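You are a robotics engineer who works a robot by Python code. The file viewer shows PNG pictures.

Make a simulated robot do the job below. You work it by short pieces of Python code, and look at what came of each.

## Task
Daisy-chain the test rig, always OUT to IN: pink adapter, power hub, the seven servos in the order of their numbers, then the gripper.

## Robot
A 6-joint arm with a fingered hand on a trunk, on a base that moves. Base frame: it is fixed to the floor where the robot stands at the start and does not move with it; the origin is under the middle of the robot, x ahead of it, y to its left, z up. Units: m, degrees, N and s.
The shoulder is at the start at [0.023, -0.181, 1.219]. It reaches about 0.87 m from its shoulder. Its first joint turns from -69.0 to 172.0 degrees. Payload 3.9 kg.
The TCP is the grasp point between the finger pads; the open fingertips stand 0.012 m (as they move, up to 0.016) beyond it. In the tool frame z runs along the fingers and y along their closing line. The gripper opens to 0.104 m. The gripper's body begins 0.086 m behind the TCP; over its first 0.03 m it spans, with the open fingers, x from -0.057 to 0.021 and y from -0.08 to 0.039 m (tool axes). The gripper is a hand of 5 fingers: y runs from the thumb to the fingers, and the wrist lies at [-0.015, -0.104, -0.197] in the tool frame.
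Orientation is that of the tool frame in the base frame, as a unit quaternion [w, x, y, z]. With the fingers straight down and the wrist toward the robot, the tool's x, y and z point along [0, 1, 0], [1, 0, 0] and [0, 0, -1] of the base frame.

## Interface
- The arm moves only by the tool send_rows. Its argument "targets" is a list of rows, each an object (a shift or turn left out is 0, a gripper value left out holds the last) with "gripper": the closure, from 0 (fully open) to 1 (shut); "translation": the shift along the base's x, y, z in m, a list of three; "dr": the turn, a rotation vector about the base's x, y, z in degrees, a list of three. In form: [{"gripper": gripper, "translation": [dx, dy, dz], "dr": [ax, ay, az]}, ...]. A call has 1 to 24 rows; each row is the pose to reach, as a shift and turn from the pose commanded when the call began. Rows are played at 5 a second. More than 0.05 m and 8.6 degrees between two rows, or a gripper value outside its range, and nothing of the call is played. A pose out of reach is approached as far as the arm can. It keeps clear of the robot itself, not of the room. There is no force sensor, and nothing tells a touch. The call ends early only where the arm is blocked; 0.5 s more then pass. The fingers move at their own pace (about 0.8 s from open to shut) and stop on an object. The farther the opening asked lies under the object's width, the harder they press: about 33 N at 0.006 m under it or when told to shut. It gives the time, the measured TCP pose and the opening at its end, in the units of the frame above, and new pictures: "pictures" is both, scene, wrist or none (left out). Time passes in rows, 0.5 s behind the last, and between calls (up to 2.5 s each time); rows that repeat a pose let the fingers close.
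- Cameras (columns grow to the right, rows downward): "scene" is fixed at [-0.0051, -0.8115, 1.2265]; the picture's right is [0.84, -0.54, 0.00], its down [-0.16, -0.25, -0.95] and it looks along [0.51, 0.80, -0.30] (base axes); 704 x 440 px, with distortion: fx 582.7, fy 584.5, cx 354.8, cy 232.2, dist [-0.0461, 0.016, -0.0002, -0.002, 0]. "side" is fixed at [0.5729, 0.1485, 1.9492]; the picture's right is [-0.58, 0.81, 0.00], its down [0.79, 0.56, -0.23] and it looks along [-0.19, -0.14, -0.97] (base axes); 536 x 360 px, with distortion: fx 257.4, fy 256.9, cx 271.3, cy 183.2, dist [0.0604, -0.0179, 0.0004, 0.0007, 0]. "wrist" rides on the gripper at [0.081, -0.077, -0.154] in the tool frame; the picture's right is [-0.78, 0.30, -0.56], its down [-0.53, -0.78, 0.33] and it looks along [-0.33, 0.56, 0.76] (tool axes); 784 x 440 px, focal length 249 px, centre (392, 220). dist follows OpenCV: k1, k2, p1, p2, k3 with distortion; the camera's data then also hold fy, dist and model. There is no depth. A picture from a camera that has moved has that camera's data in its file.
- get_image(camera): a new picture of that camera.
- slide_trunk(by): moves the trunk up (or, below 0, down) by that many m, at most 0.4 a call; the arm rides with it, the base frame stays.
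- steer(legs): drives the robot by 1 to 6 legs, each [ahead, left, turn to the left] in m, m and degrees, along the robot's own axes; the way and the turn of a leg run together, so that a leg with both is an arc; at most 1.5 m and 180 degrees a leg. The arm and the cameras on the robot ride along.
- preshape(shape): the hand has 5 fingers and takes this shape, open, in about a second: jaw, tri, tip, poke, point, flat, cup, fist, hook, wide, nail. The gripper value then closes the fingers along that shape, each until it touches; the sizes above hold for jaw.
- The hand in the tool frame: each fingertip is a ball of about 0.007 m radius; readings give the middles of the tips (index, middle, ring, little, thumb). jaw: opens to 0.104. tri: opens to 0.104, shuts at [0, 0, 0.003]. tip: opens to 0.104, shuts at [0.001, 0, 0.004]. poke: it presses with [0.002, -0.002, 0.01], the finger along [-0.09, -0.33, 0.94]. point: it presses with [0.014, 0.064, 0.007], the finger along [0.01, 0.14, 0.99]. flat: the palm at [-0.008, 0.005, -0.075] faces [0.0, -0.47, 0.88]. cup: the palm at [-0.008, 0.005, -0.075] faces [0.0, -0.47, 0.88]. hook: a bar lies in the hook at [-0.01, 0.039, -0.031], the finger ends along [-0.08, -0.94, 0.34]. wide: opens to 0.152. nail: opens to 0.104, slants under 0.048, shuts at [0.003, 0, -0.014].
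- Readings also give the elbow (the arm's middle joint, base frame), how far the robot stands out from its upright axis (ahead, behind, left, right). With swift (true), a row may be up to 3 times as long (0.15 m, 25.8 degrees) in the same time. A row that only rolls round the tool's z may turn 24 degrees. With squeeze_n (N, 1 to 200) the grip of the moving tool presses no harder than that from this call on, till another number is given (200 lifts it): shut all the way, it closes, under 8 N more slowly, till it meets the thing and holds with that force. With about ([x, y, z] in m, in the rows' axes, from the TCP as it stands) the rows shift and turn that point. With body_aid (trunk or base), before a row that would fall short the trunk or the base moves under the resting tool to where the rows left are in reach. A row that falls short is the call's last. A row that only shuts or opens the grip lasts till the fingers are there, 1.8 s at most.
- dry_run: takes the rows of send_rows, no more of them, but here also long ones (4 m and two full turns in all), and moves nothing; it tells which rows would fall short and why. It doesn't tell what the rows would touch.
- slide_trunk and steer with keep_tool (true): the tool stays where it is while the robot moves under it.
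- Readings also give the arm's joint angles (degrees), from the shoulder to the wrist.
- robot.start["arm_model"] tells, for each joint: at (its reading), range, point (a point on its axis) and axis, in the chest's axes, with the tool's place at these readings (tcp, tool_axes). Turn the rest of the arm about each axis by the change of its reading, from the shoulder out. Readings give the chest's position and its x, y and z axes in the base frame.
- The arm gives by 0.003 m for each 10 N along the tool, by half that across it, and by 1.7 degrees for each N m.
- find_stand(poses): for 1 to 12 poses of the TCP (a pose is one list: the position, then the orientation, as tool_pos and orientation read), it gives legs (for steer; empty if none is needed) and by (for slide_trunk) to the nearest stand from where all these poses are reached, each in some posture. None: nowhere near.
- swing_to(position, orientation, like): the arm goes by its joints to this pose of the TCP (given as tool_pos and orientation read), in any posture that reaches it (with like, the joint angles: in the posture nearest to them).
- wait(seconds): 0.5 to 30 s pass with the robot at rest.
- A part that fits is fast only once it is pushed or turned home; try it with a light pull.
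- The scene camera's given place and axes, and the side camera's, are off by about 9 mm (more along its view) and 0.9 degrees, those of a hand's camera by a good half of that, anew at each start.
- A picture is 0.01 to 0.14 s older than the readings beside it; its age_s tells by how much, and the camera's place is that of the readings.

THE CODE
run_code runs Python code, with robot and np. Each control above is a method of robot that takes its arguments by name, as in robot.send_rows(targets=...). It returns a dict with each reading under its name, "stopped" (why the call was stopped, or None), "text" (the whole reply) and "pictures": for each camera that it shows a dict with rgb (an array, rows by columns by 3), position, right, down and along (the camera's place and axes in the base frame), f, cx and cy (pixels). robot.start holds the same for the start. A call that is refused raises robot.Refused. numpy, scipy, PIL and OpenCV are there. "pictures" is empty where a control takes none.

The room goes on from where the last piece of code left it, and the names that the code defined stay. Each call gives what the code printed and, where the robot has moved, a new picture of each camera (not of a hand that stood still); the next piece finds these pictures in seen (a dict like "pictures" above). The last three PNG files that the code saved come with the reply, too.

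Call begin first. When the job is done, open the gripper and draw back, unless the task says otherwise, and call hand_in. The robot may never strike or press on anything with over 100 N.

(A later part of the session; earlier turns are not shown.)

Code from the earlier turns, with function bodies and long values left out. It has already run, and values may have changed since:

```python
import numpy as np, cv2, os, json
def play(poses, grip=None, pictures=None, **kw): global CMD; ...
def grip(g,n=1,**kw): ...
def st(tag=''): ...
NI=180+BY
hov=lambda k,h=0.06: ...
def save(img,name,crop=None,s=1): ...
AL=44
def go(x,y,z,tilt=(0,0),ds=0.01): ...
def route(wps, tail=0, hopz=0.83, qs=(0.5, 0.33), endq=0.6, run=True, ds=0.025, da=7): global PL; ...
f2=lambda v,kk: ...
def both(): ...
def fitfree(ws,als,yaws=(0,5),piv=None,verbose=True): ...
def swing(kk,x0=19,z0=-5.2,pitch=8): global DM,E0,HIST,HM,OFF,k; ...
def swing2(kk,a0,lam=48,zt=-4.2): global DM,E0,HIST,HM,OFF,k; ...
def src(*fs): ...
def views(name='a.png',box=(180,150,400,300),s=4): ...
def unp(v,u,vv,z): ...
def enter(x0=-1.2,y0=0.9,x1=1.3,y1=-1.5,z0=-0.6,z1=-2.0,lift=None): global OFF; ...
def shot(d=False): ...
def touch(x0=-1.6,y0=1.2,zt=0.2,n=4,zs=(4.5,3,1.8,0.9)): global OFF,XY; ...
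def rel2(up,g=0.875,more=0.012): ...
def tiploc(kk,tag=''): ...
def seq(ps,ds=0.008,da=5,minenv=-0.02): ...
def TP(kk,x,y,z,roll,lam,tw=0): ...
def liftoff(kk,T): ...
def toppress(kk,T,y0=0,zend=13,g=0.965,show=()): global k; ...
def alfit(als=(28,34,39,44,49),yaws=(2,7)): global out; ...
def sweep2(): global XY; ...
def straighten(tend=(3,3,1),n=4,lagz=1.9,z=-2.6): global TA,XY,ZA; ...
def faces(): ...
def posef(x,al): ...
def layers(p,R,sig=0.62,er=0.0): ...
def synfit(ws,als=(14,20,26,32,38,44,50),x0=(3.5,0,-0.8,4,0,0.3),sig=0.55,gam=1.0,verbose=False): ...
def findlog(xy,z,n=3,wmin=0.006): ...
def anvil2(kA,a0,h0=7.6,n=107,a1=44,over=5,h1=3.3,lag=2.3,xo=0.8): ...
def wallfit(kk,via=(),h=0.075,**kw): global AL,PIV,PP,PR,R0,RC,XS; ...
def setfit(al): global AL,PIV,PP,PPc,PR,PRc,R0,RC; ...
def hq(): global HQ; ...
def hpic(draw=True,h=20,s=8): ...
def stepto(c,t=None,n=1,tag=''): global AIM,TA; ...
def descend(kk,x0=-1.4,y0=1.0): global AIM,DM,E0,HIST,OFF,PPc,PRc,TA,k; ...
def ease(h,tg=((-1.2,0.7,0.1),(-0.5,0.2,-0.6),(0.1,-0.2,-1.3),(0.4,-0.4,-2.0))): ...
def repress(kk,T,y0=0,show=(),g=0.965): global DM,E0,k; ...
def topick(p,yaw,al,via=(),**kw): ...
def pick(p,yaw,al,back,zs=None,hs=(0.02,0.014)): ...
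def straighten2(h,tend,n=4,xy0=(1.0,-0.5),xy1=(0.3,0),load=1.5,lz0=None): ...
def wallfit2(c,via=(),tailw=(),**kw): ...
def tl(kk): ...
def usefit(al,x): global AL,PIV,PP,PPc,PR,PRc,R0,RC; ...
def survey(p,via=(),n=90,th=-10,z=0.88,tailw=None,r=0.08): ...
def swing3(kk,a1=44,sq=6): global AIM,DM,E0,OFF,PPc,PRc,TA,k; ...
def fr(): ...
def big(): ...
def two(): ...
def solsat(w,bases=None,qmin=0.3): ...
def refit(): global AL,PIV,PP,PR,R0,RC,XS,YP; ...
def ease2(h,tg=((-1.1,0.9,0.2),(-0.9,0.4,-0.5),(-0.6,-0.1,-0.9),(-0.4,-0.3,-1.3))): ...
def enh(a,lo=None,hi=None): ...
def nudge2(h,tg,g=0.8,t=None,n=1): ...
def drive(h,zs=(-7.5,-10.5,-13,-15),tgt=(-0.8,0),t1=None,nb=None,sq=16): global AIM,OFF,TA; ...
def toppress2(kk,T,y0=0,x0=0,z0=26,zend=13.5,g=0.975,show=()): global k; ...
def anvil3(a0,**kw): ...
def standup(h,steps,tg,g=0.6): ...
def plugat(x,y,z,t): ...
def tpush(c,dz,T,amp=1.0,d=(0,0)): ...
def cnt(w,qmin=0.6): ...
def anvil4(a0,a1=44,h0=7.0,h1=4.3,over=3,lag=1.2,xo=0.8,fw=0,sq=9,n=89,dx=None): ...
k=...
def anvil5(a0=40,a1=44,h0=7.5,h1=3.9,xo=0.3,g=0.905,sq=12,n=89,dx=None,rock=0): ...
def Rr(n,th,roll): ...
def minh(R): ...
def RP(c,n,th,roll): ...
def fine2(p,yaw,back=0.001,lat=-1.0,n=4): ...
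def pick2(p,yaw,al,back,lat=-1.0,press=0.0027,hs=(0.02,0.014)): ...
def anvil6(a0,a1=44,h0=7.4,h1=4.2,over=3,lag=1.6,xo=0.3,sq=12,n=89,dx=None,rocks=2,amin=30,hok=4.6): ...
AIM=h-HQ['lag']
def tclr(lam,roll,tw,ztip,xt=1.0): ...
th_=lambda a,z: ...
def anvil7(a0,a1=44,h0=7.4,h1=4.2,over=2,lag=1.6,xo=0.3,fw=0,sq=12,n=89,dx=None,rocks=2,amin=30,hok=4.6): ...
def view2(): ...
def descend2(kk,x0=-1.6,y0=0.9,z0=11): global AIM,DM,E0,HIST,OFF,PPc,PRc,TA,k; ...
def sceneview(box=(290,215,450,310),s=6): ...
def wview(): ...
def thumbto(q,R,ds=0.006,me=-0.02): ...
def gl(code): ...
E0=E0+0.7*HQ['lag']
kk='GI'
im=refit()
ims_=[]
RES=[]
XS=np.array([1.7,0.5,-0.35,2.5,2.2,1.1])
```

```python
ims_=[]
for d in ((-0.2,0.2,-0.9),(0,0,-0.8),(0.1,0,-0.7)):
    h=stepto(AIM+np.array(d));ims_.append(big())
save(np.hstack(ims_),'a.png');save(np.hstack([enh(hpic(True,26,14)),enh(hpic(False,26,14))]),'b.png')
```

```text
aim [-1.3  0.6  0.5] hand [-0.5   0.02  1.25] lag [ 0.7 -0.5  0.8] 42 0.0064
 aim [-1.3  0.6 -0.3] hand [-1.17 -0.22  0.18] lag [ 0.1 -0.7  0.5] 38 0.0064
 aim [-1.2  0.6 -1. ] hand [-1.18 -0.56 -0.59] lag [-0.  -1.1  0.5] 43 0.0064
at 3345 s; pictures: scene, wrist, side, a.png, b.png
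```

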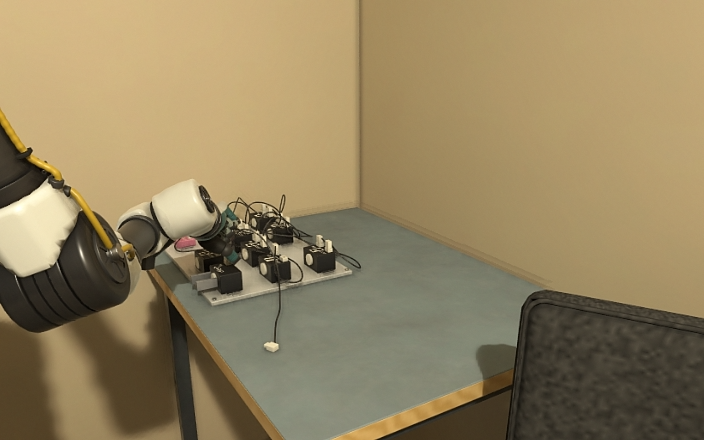

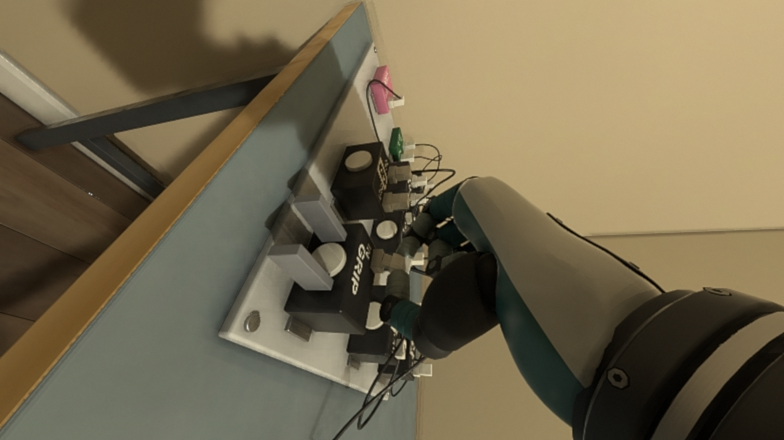

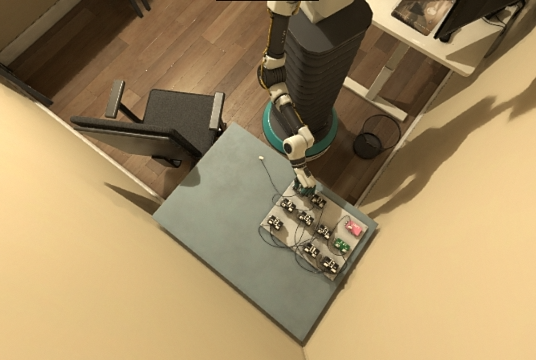

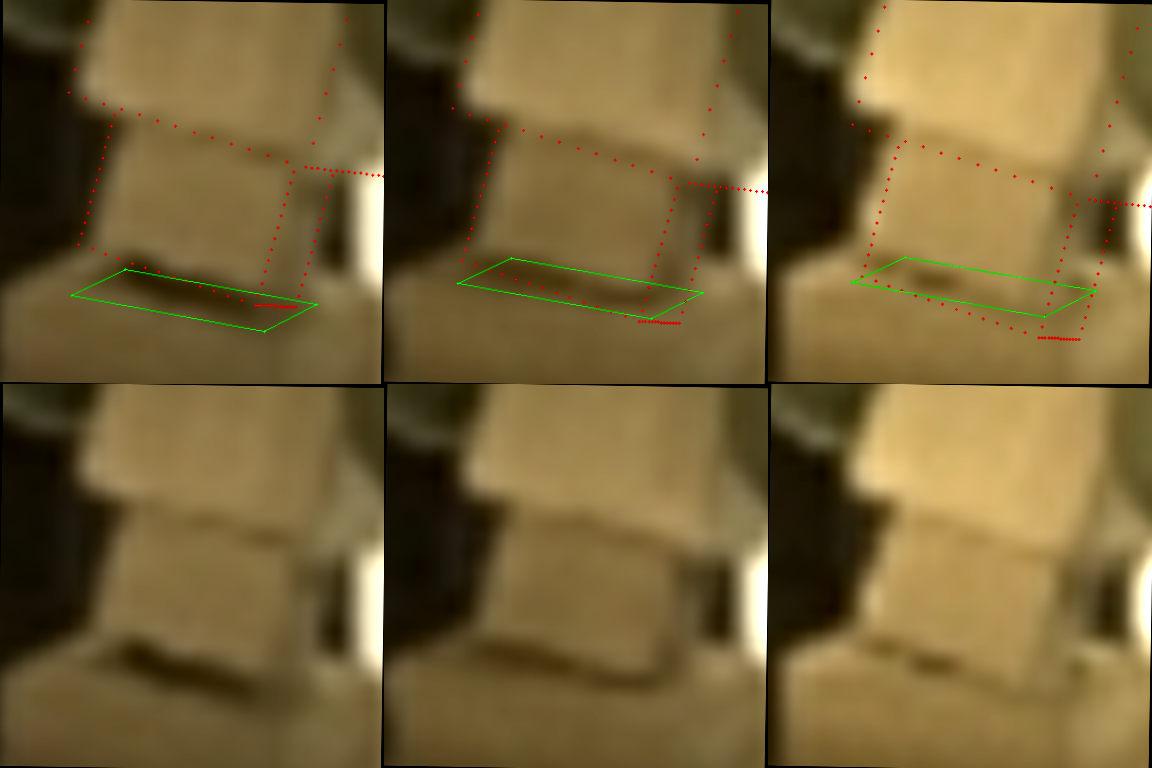

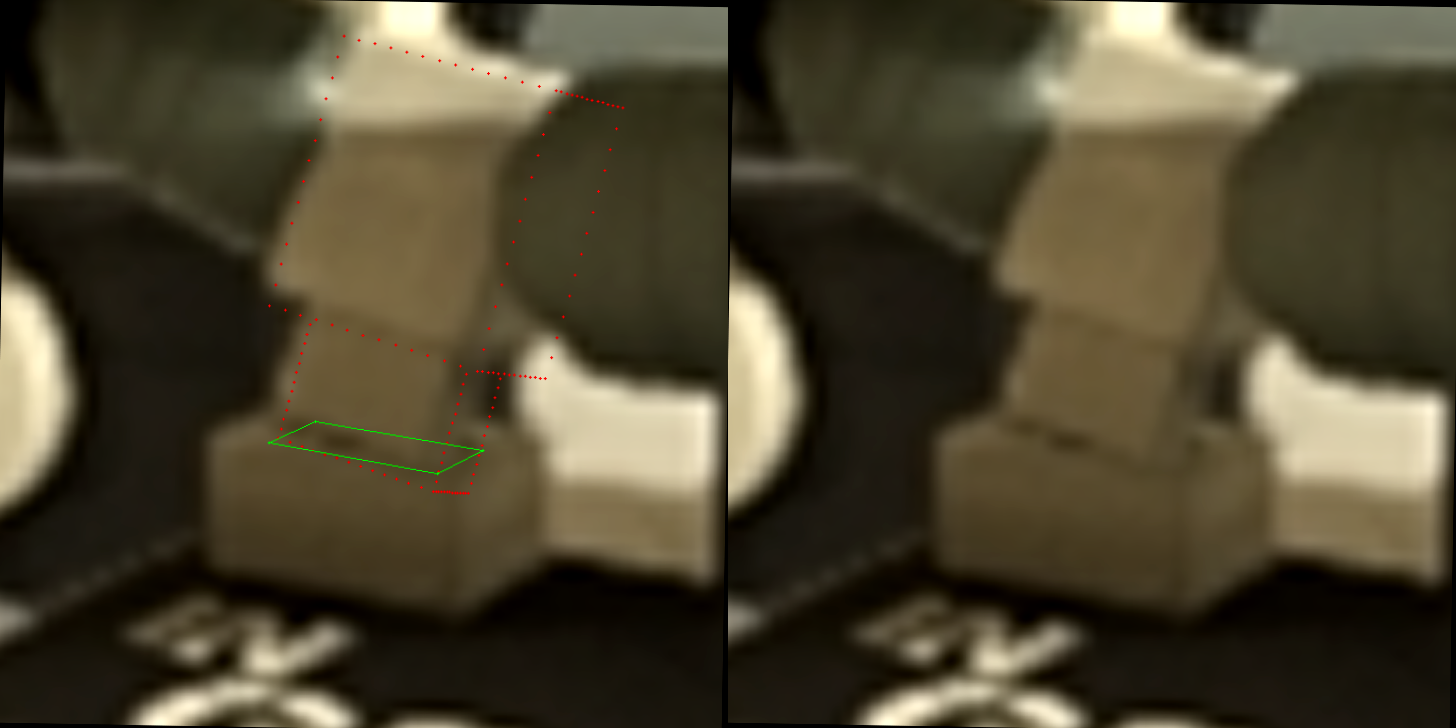

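```python
ims_=[]
h=stepto(AIM+[0,0,2.2]);ims_.append(big())
h=stepto(AIM+[0,1.0,0]);ims_.append(big())
save(np.hstack(ims_),'a.png');save(np.hstack([enh(hpic(True,26,14)),enh(hpic(False,26,14))]),'b.png')
```

```text
aim [-1.2  0.6  1.2] hand [-1.54 -0.89 -0.11] lag [-0.4 -1.4 -1.3] 39 0.0066
 aim [-1.2  1.6  1.2] hand [-0.99  0.23  0.33] lag [ 0.2 -1.3 -0.9] 29 0.0067
at 3346 s; pictures: scene, wrist, side, a.png, b.png
```

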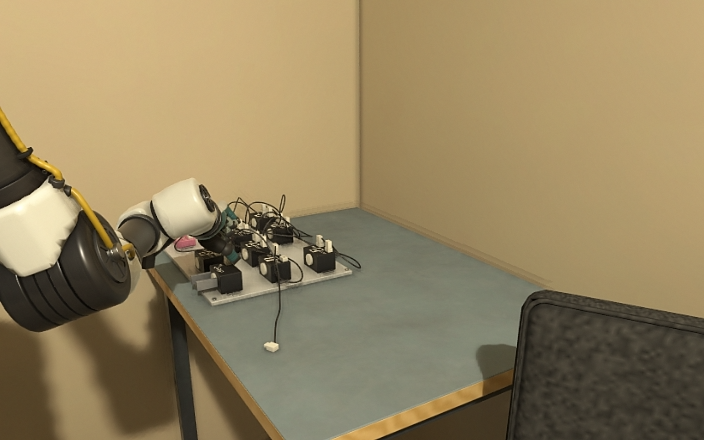

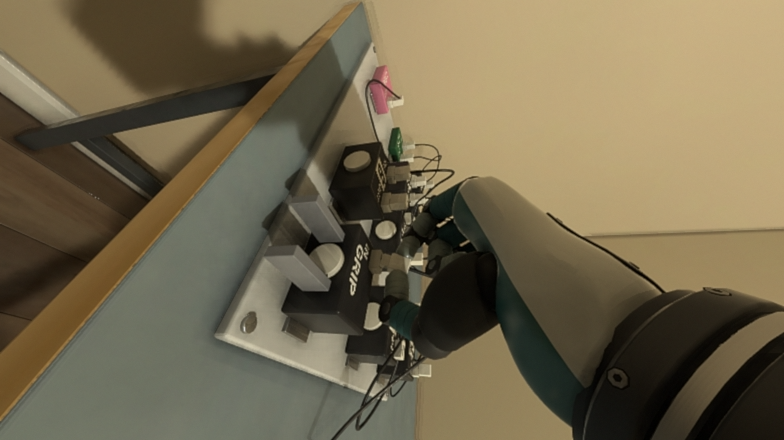

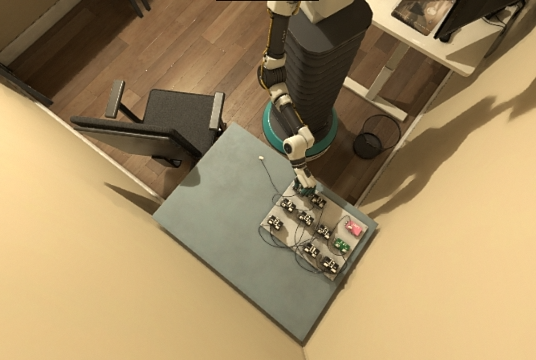

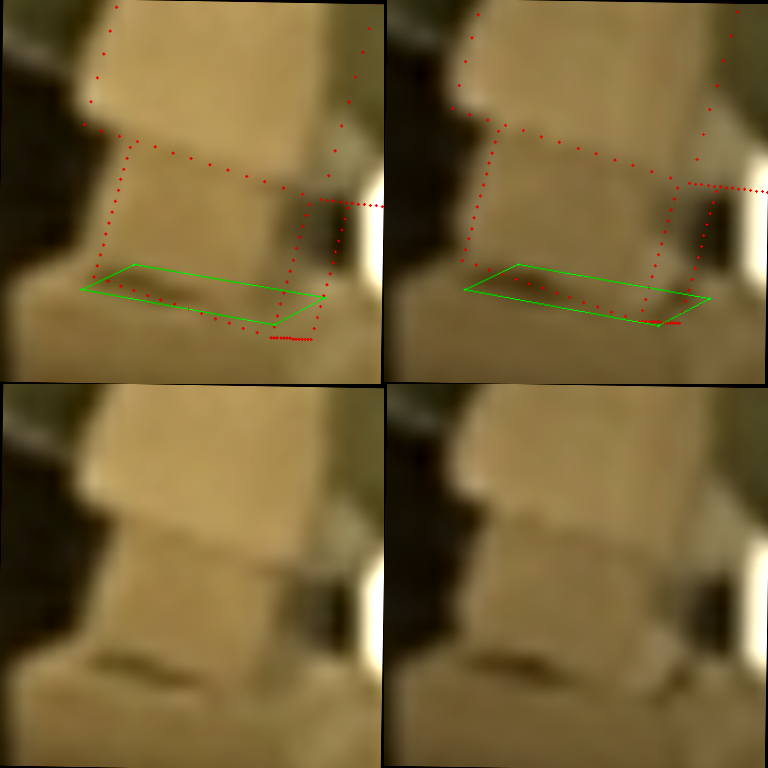

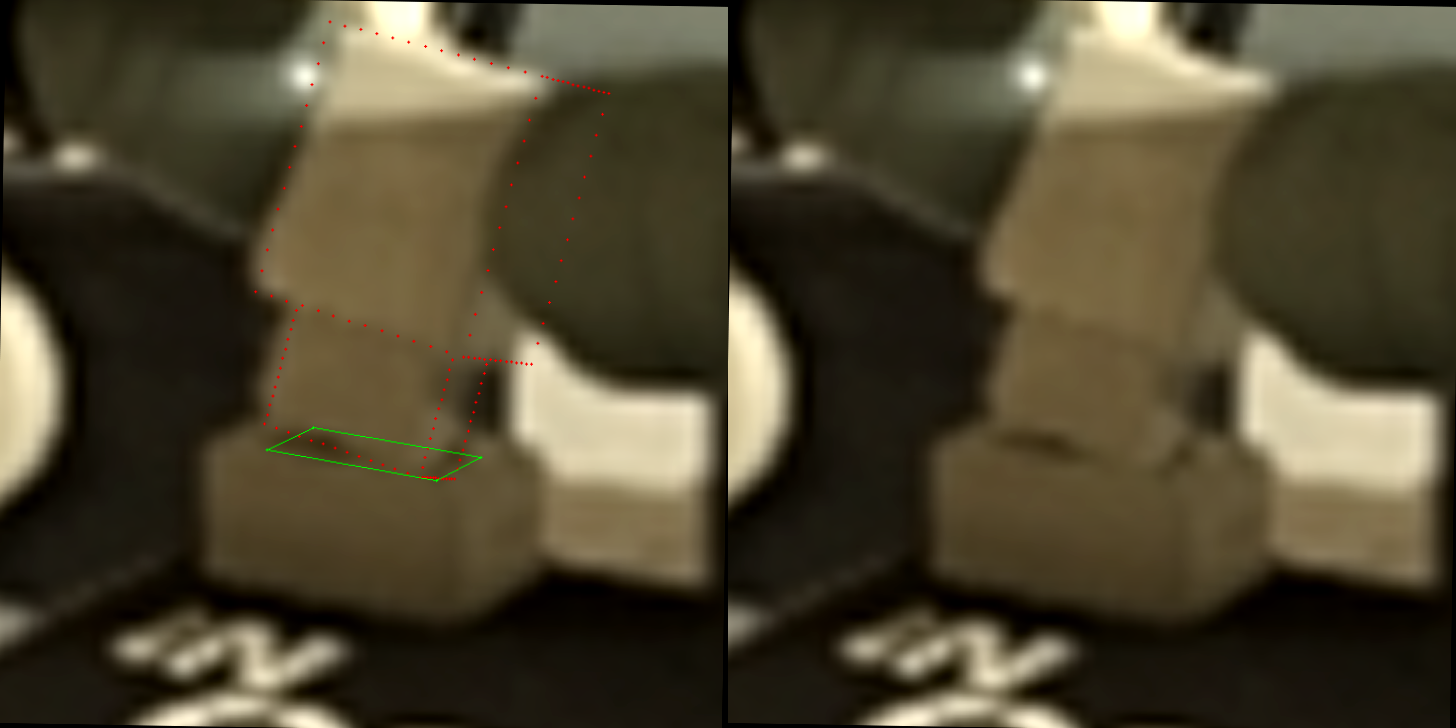

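```python
ims_=[]
for d in ((1.1,0,0),(0,0,-1.2),(0,0,-0.8)):
    h=stepto(AIM+np.array(d));ims_.append(big())
save(np.hstack(ims_),'a.png');save(np.hstack([enh(hpic(True,26,14)),enh(hpic(False,26,14))]),'b.png')
```

```text
aim [-0.1  1.6  1.2] hand [-0.38  0.75  0.77] lag [-0.3 -0.8 -0.4] 35 0.0068
 aim [-0.1  1.6  0. ] hand [ 0.    0.32 -0.34] lag [ 0.  -1.2 -0.3] 35 0.0068
 aim [-0.1  1.6 -0.8] hand [ 0.52  0.68 -1.16] lag [ 0.6 -0.8 -0.3] 39 0.0068
at 3348 s; pictures: scene, wrist, side, a.png, b.png
```

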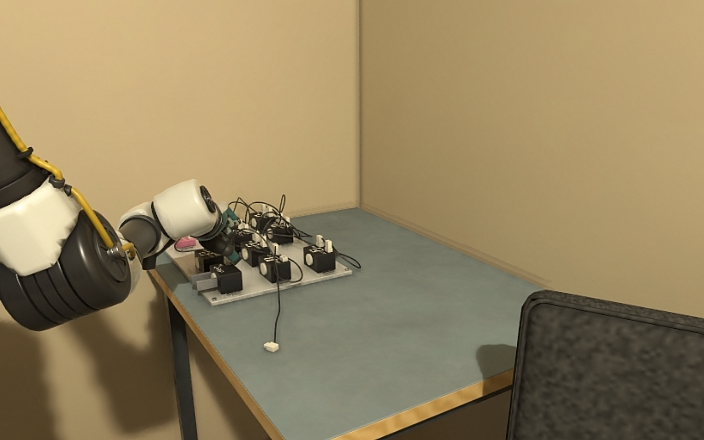

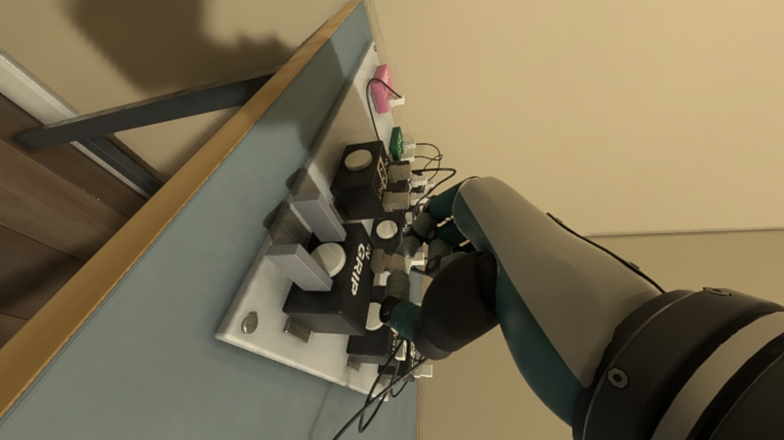

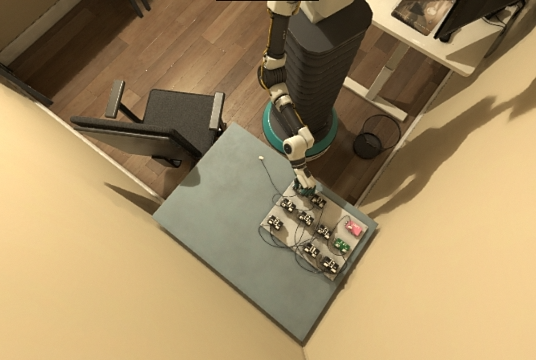

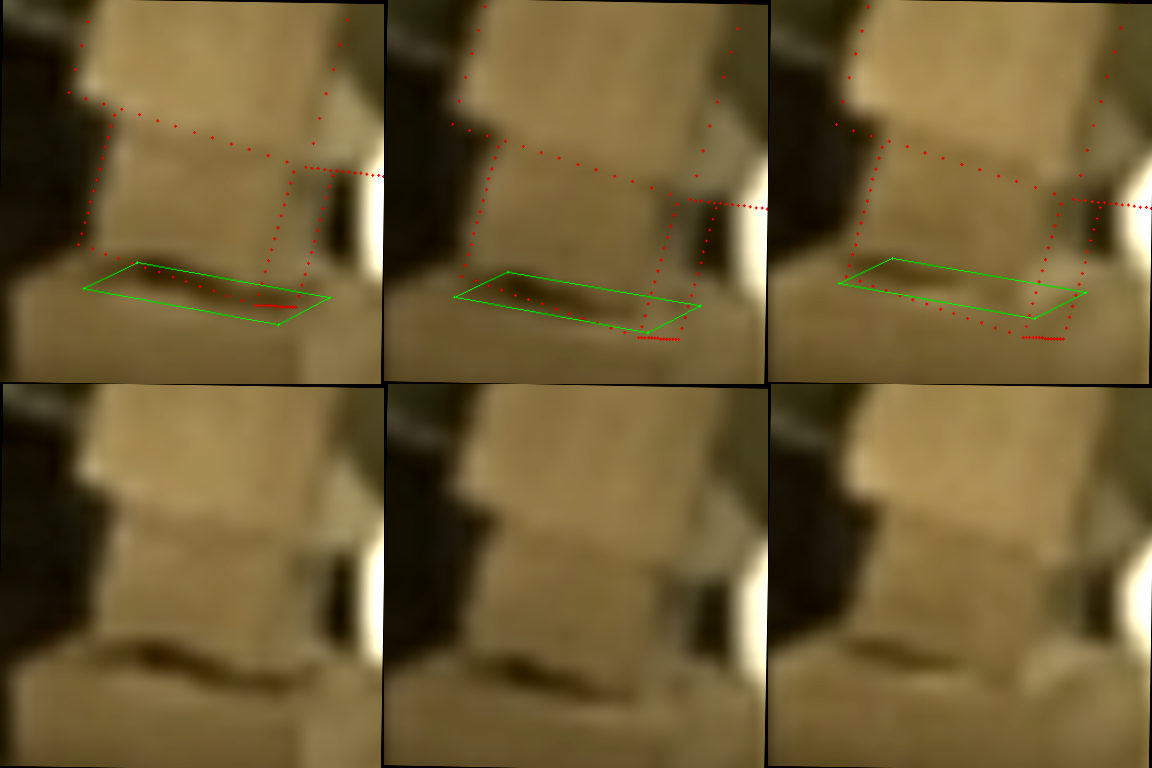

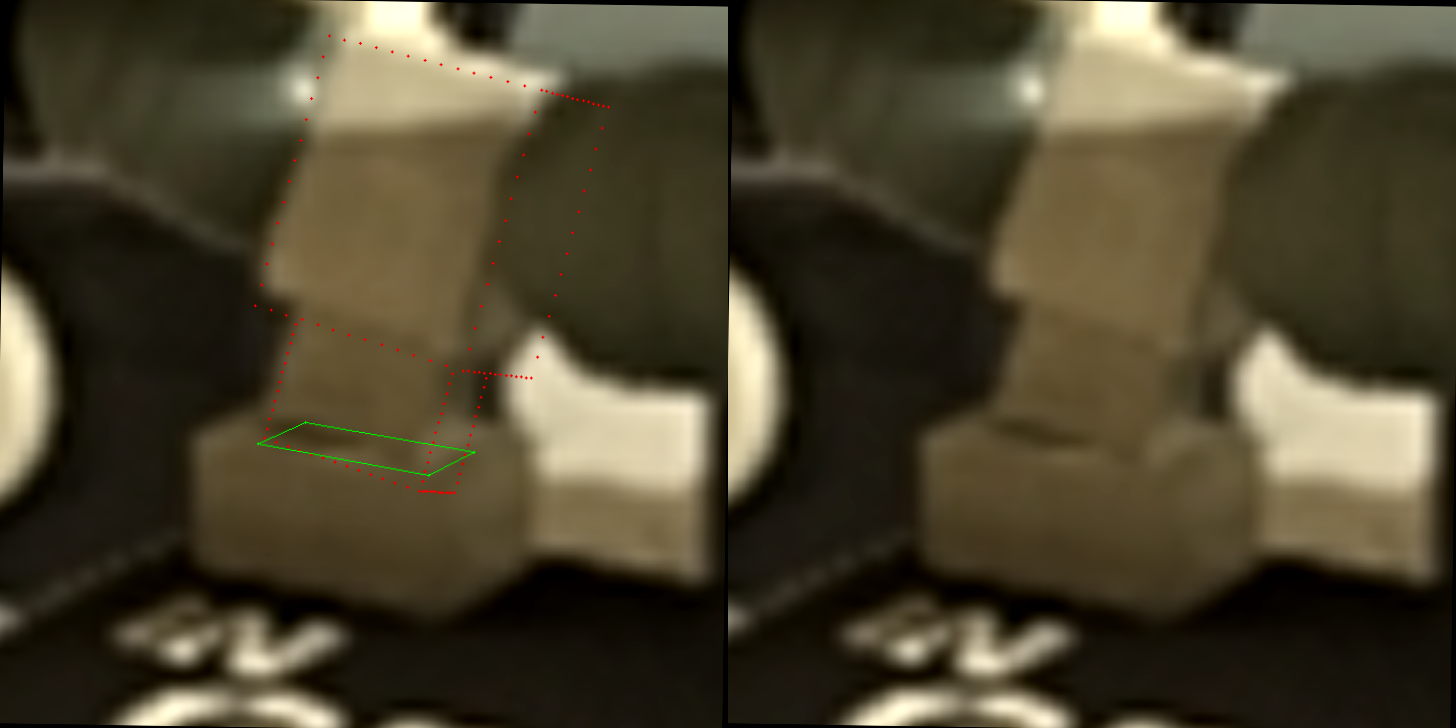

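```python
ims_=[]
for d,t_ in (((-0.6,0,-0.1),(8,13,0)),((-0.3,0,-0.5),(7,9,0))):
    h=stepto(AIM+np.array(d),t_,n=3);ims_.append(big())
save(np.hstack(ims_),'a.png');save(np.hstack([enh(hpic(True,26,14)),enh(hpic(False,26,14))]),'b.png')
```

```text
aim [-0.7  1.6 -0.9] hand [-0.74  1.02 -1.5 ] lag [-0.1 -0.4 -0.7] 39 0.006
 aim [-1.   1.6 -1.4] hand [-0.66  0.97 -1.93] lag [ 0.3 -0.6 -0.5] 25 0.0061
at 3350 s; pictures: scene, wrist, side, a.png, b.png
```

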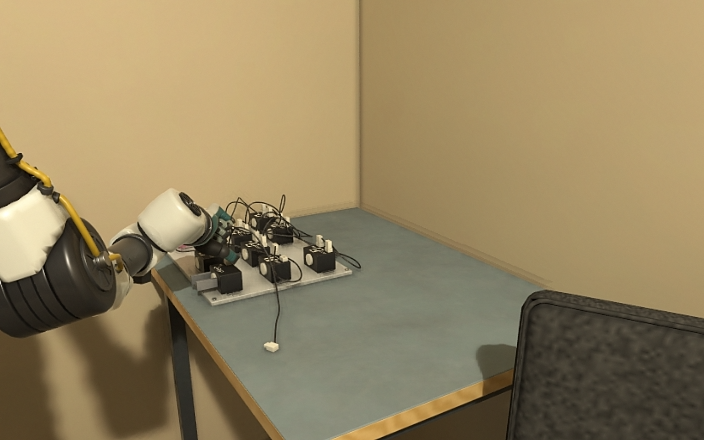

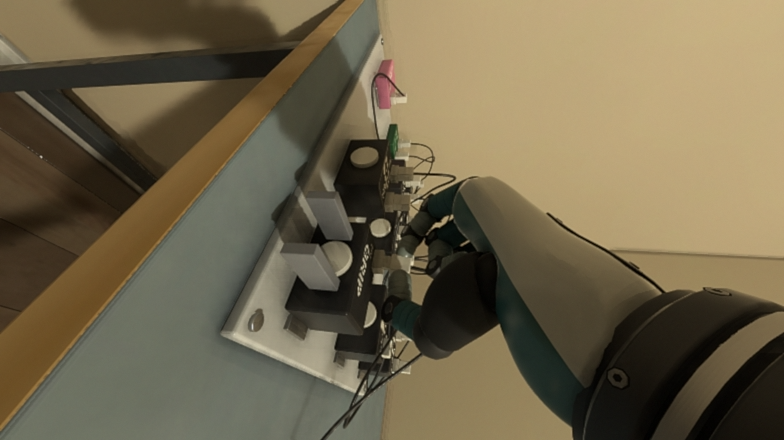

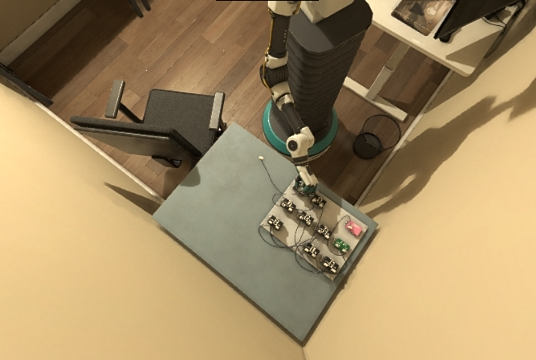

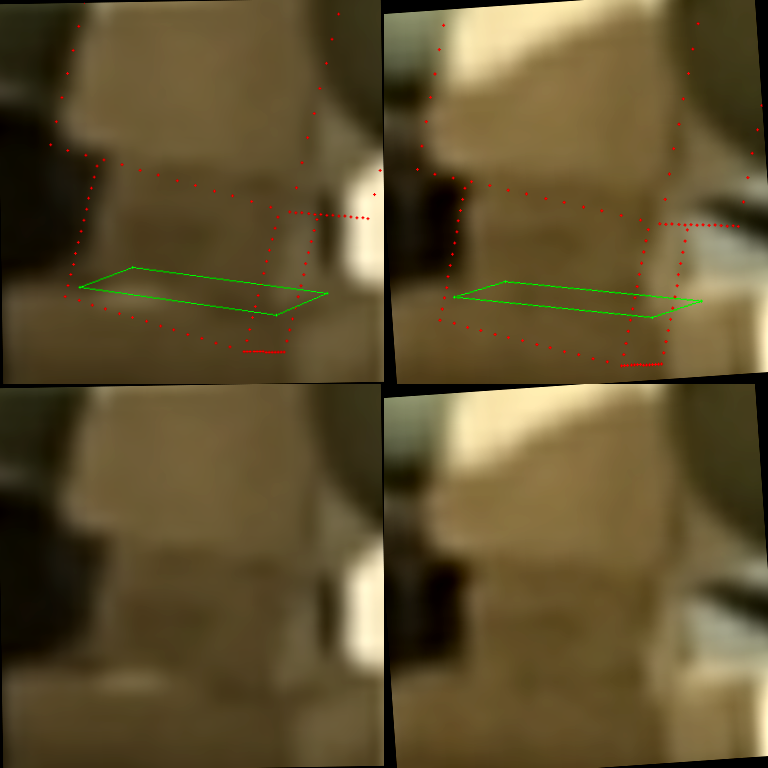

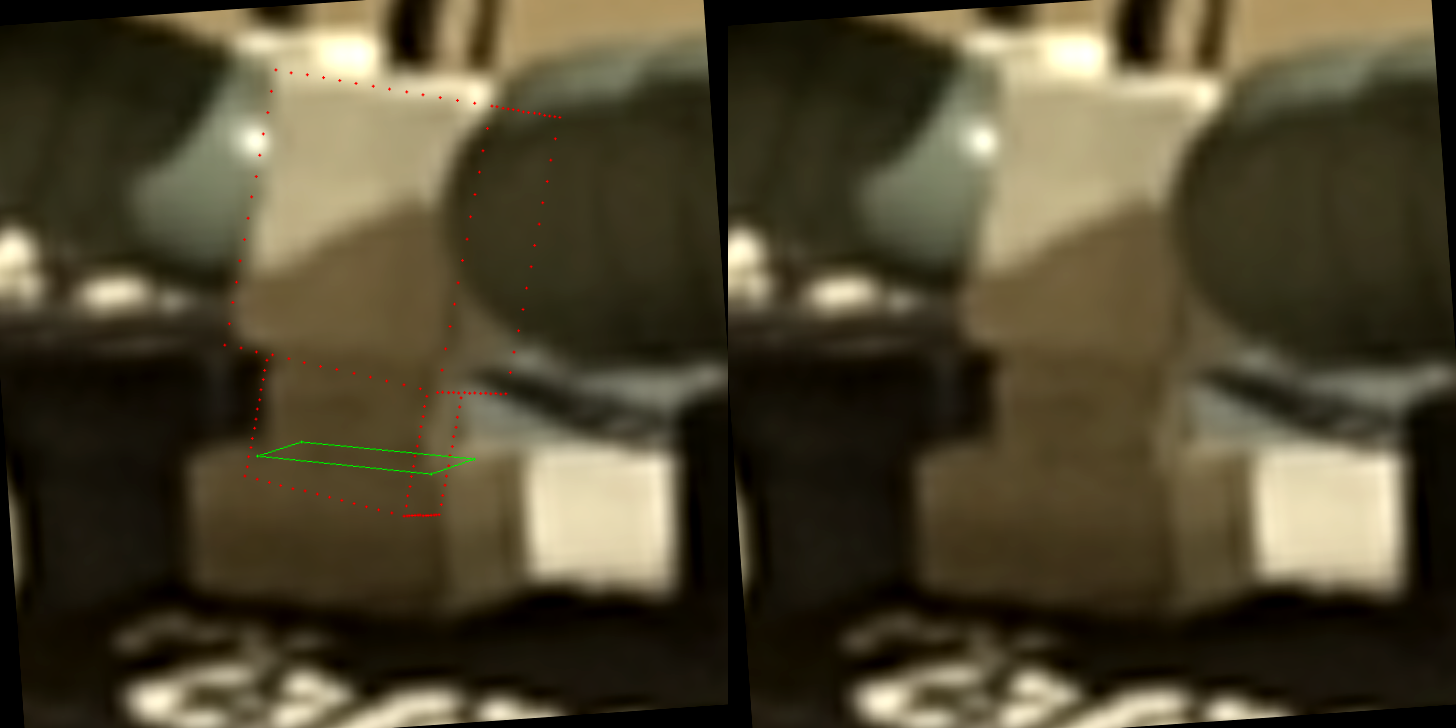

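```python
h,im=drive(h,zs=(-3.5,-6,-8.5),tgt=(-0.9,0.6),t1=(4,5,0),sq=12)
save(enh(im),'a.png')
```

```text
push -3.5 lag [-0.2 -0.7  0.5] hand [-1.38  0.5  -3.03] (29, 37) [0.46 0.36 0.34] 0.006
push -6.0 lag [-0.2 -0.4  1.7] hand [-0.96  0.96 -4.38] (28, 34) [0.43 0.33 0.3 ] 0.0063
push -8.5 lag [-0.4 -0.4  2.9] hand [-1.06  0.66 -5.66] (26, 33) [0.48 0.37 0.35] 0.0064
at 3357 s; pictures: scene, wrist, side, a.png
```

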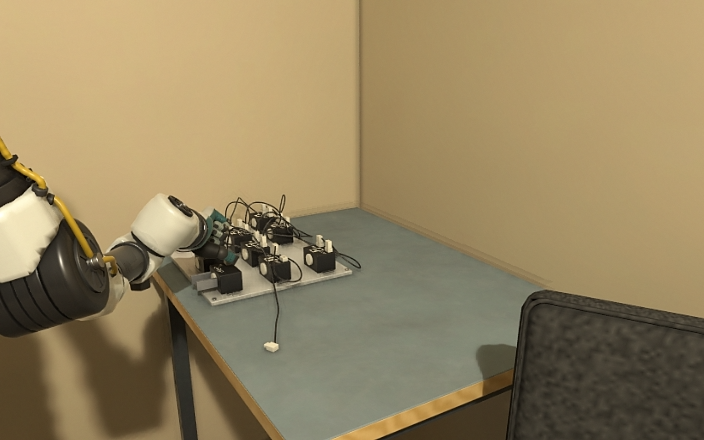

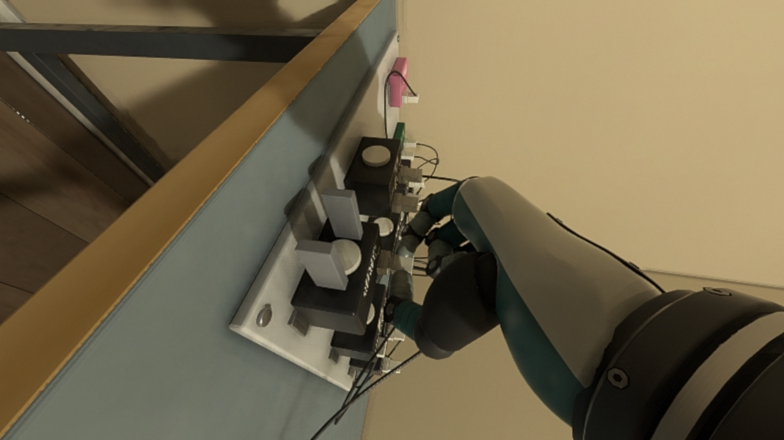

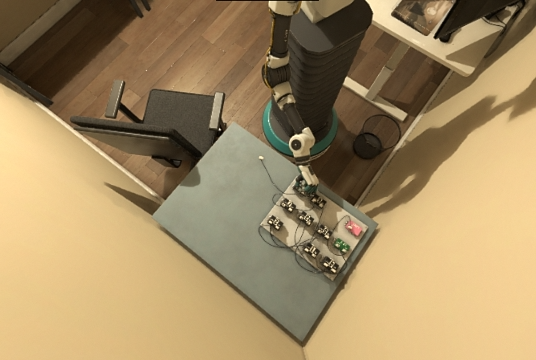

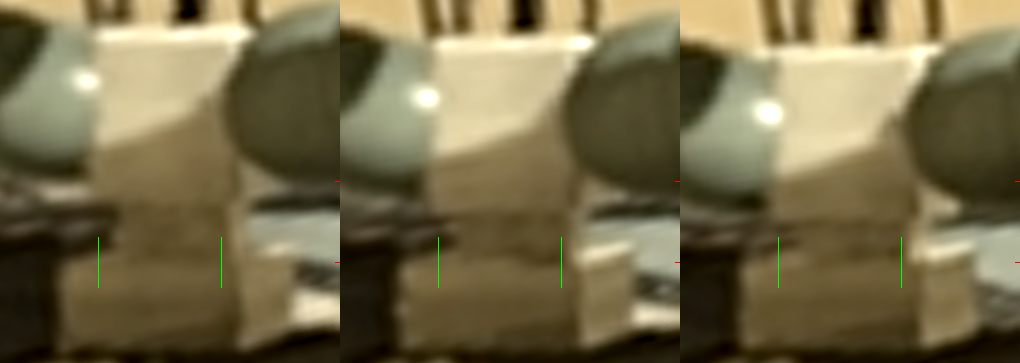

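```python
h,im=drive(h,zs=(-10.5,-12.5),tgt=(-1.0,0.6),t1=(3,5,0),sq=12)
save(enh(im),'a.png')
```

```text
push -10.5 lag [-0.4 -0.3  4.2] hand [-1.02  0.7  -6.4 ] (26, 33) [0.45 0.37 0.38] 0.0067
push -12.5 lag [-0.1 -0.1  4.6] hand [-0.65  0.81 -7.98] (24, 32) [0.44 0.36 0.43] 0.0068
at 3362 s; pictures: scene, wrist, side, a.png
```

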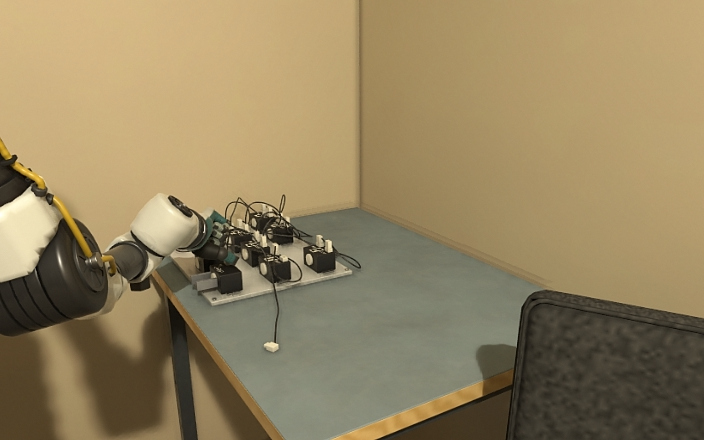

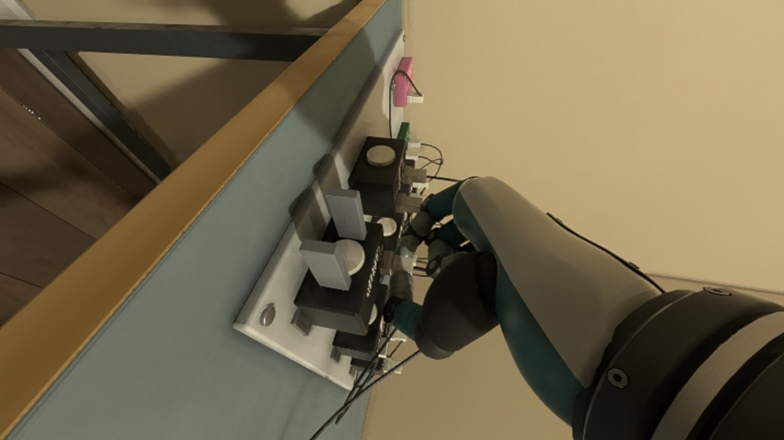

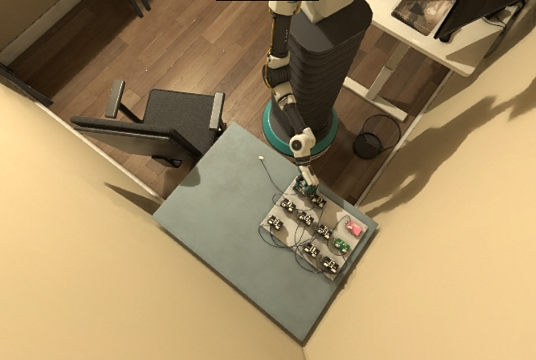

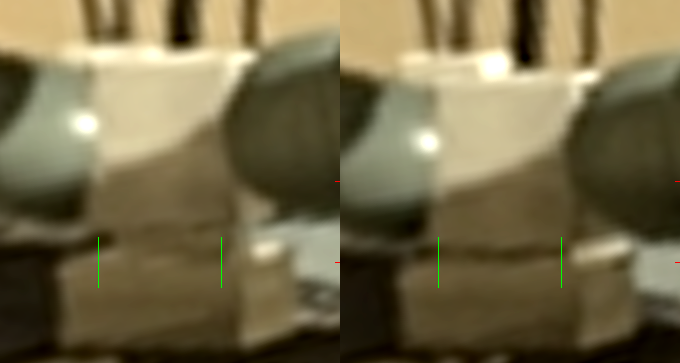

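```python
h,im=drive(h,zs=(-14,),tgt=(-1.0,0.6),t1=(3,5,0),sq=12)
rel2(0.005,g=0.885,more=0.015)
T=(2,38,0)
seq([TP(k,-0.8,0,27,*T)],ds=0.004,da=3);hq();E0=E0+0.7*HQ['lag'];print(HQ['lag'],HQ['info'])
save(np.hstack([enh(im),enh(f2(HQ['v'],k))]),'a.png')
```

```text
push -14.0 lag [0.4 0.3 6. ] hand [-0.47  0.99 -8.07] (25, 33) [0.43 0.36 0.39] 0.0071
[-0.1991 -0.3374 -0.283 ] (36, 44, array([0.42, 0.23, 0.26, 0.09, 0.07, 0.07]))
at 3370 s; pictures: scene, wrist, side, a.png
```

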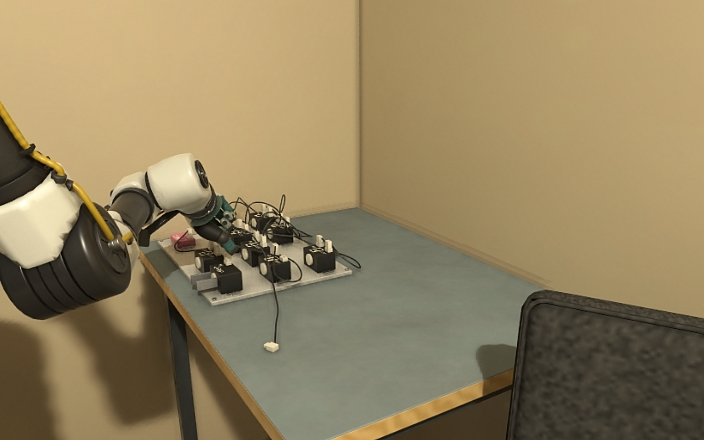

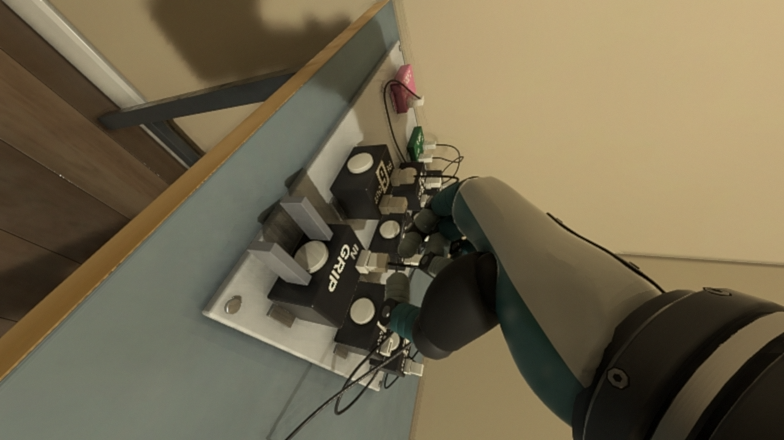

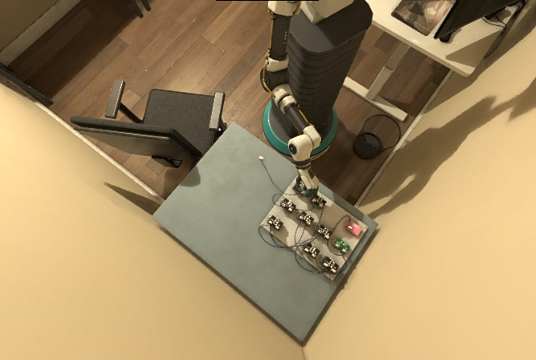

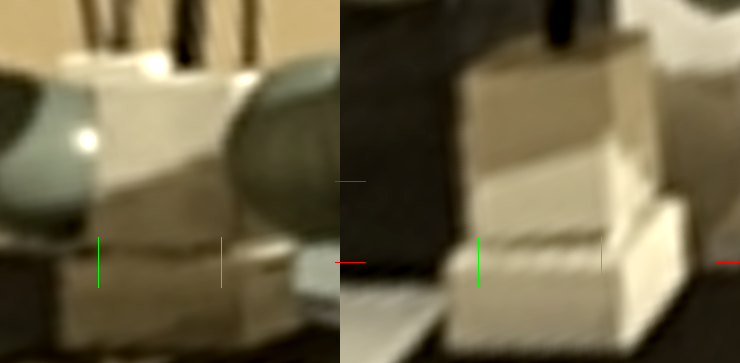

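```python
grip(0.97,3,squeeze_n=20)
c=np.array([-0.8,0.2,26.5]);ims_=[]
for dz in (-5,-3,-2):
    c,a=tpush(c,dz,T,0.7);ims_.append(enh(a)[:,40:380])
save(np.hstack(ims_),'a.png')
```

```text
lag [ 0.3 -0.3  0.9] hand [-5.15 -0.86  7.84] (37, 46) [0.45 0.24 0.31] 0.0041
  tips [[-0.5, 9.2, 21.5], [-0.2, -10.4, 22.1]]
 lag [ 0.2 -0.4  3.5] hand [-5.23 -0.87  7.5 ] (37, 46) [0.42 0.25 0.3 ] 0.0043
  tips [[-0.5, 9.2, 21.2], [-0.3, -10.5, 21.7]]
 lag [-0.   0.5  5. ] hand [-5.41 -0.03  6.89] (36, 45) [0.5  0.24 0.29] 0.004
  tips [[-0.8, 10.0, 20.7], [0.3, -9.8, 21.9]]
at 3378 s; pictures: scene, wrist, side, a.png
```

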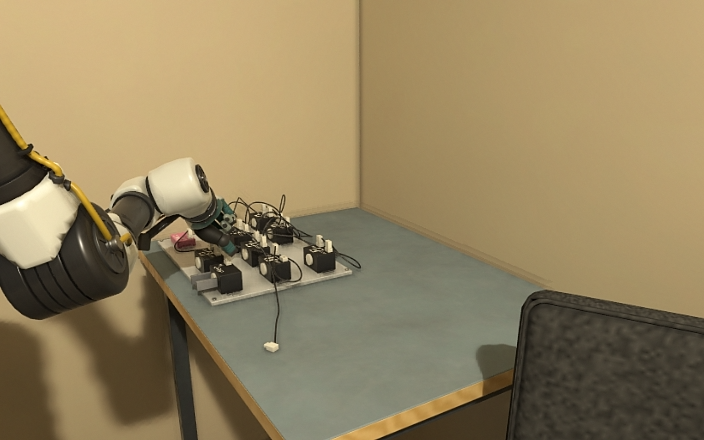

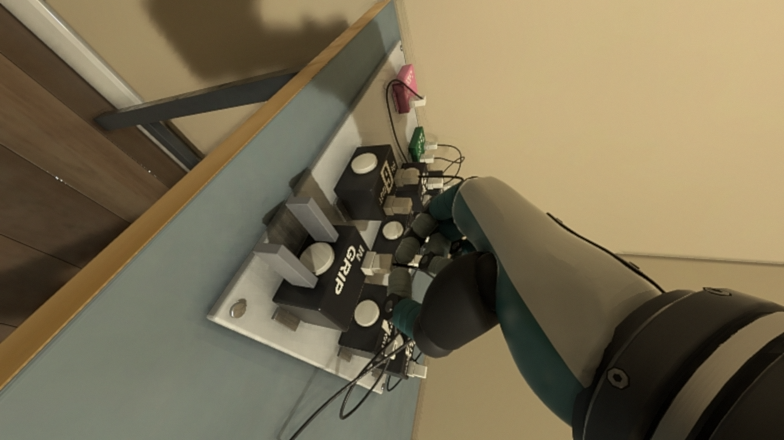

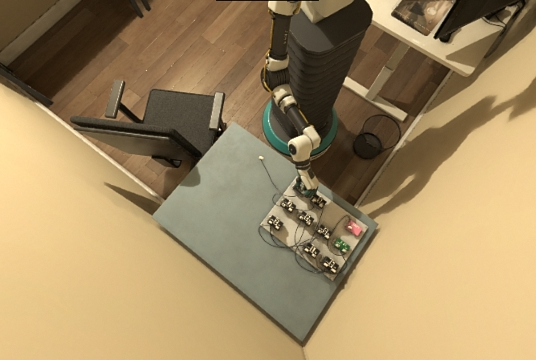

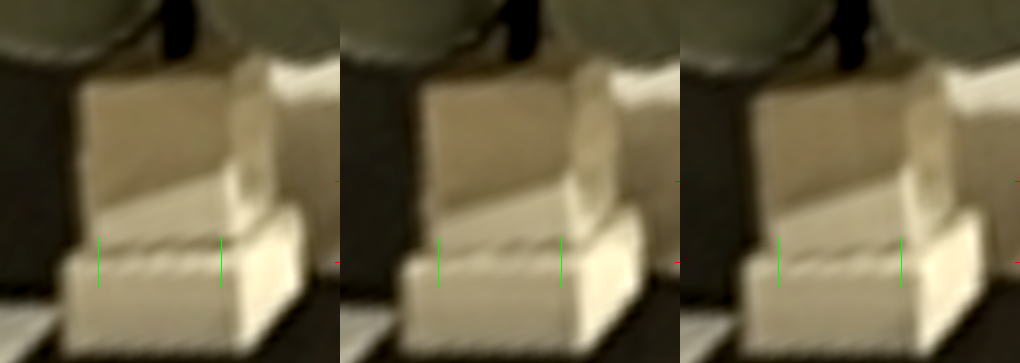

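```python
ims_=[]
play([TP(k,c[0],c[1]+0.4*s,c[2]+0.5*s,2+5*s,38,0) for s in (0.33,0.66,1)]);T=(7,38,0);c=c+[0,0.4,0.5]
for dz in (-1.2,-1.2):
    c,a=tpush(c,dz,T,0.6,d=(0,0.3));ims_.append(enh(a)[:,40:380])
save(np.hstack(ims_),'a.png')
```

```text
lag [-0.3 -1.7  5.4] hand [-5.69 -0.3   6.64] (38, 48) [0.4  0.28 0.24] 0.0047
  tips [[-0.3, 8.5, 21.8], [-1.3, -11.8, 19.9]]
 lag [-0.6 -1.1  6.6] hand [-6.    0.57  6.65] (32, 43) [0.55 0.27 0.23] 0.004
  tips [[-0.5, 9.4, 21.8], [-0.4, -9.8, 20.4]]
at 3384 s; pictures: scene, wrist, side, a.png
```

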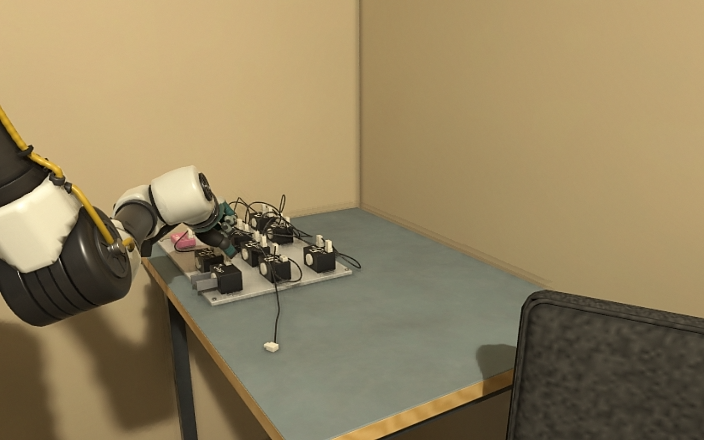

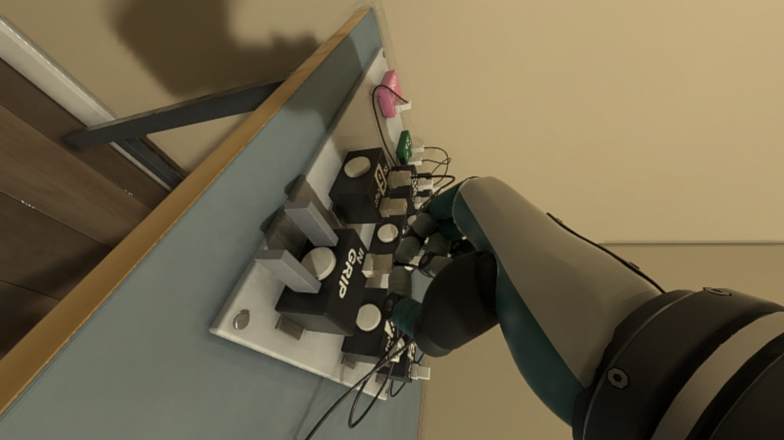

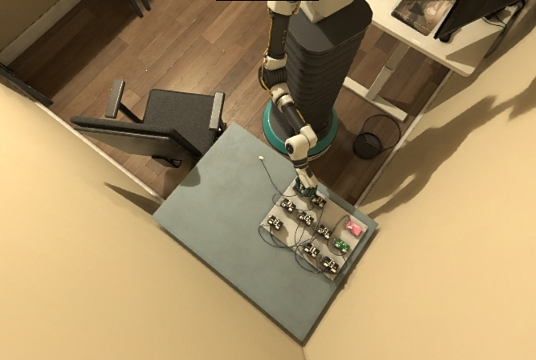

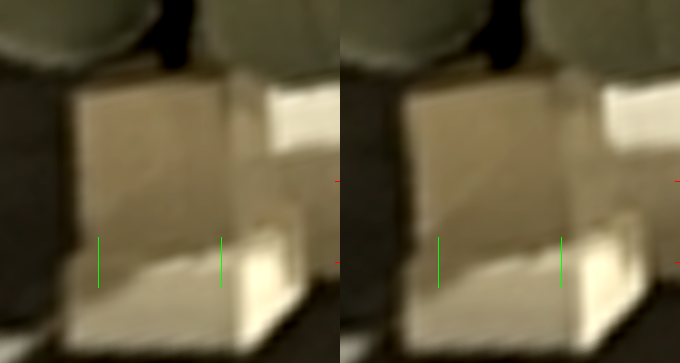

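```python
play([TP(k,c[0],c[1]-1.4*s,c[2]+(22.5-c[2])*s,7-4*s,38,0) for s in (0.33,0.66,1)]);T=(3,38,0);c=np.array([c[0],c[1]-1.4,22.5])
r_,v2=tiploc(k);save(enh(f2(v2,k)),'a.png');print(c)
```

```text
lag [-0.3 -0.1 -0. ] hand [-5.68 -0.76  7.98] (38, 48) [0.44 0.22 0.26] 0.0022
  tips [[-1.2, 8.8, 21.1], [-2.1, -8.4, 23.8]]
[-0.8 -0.2 22.5]
at 3385 s; pictures: scene, wrist, side, a.png
```

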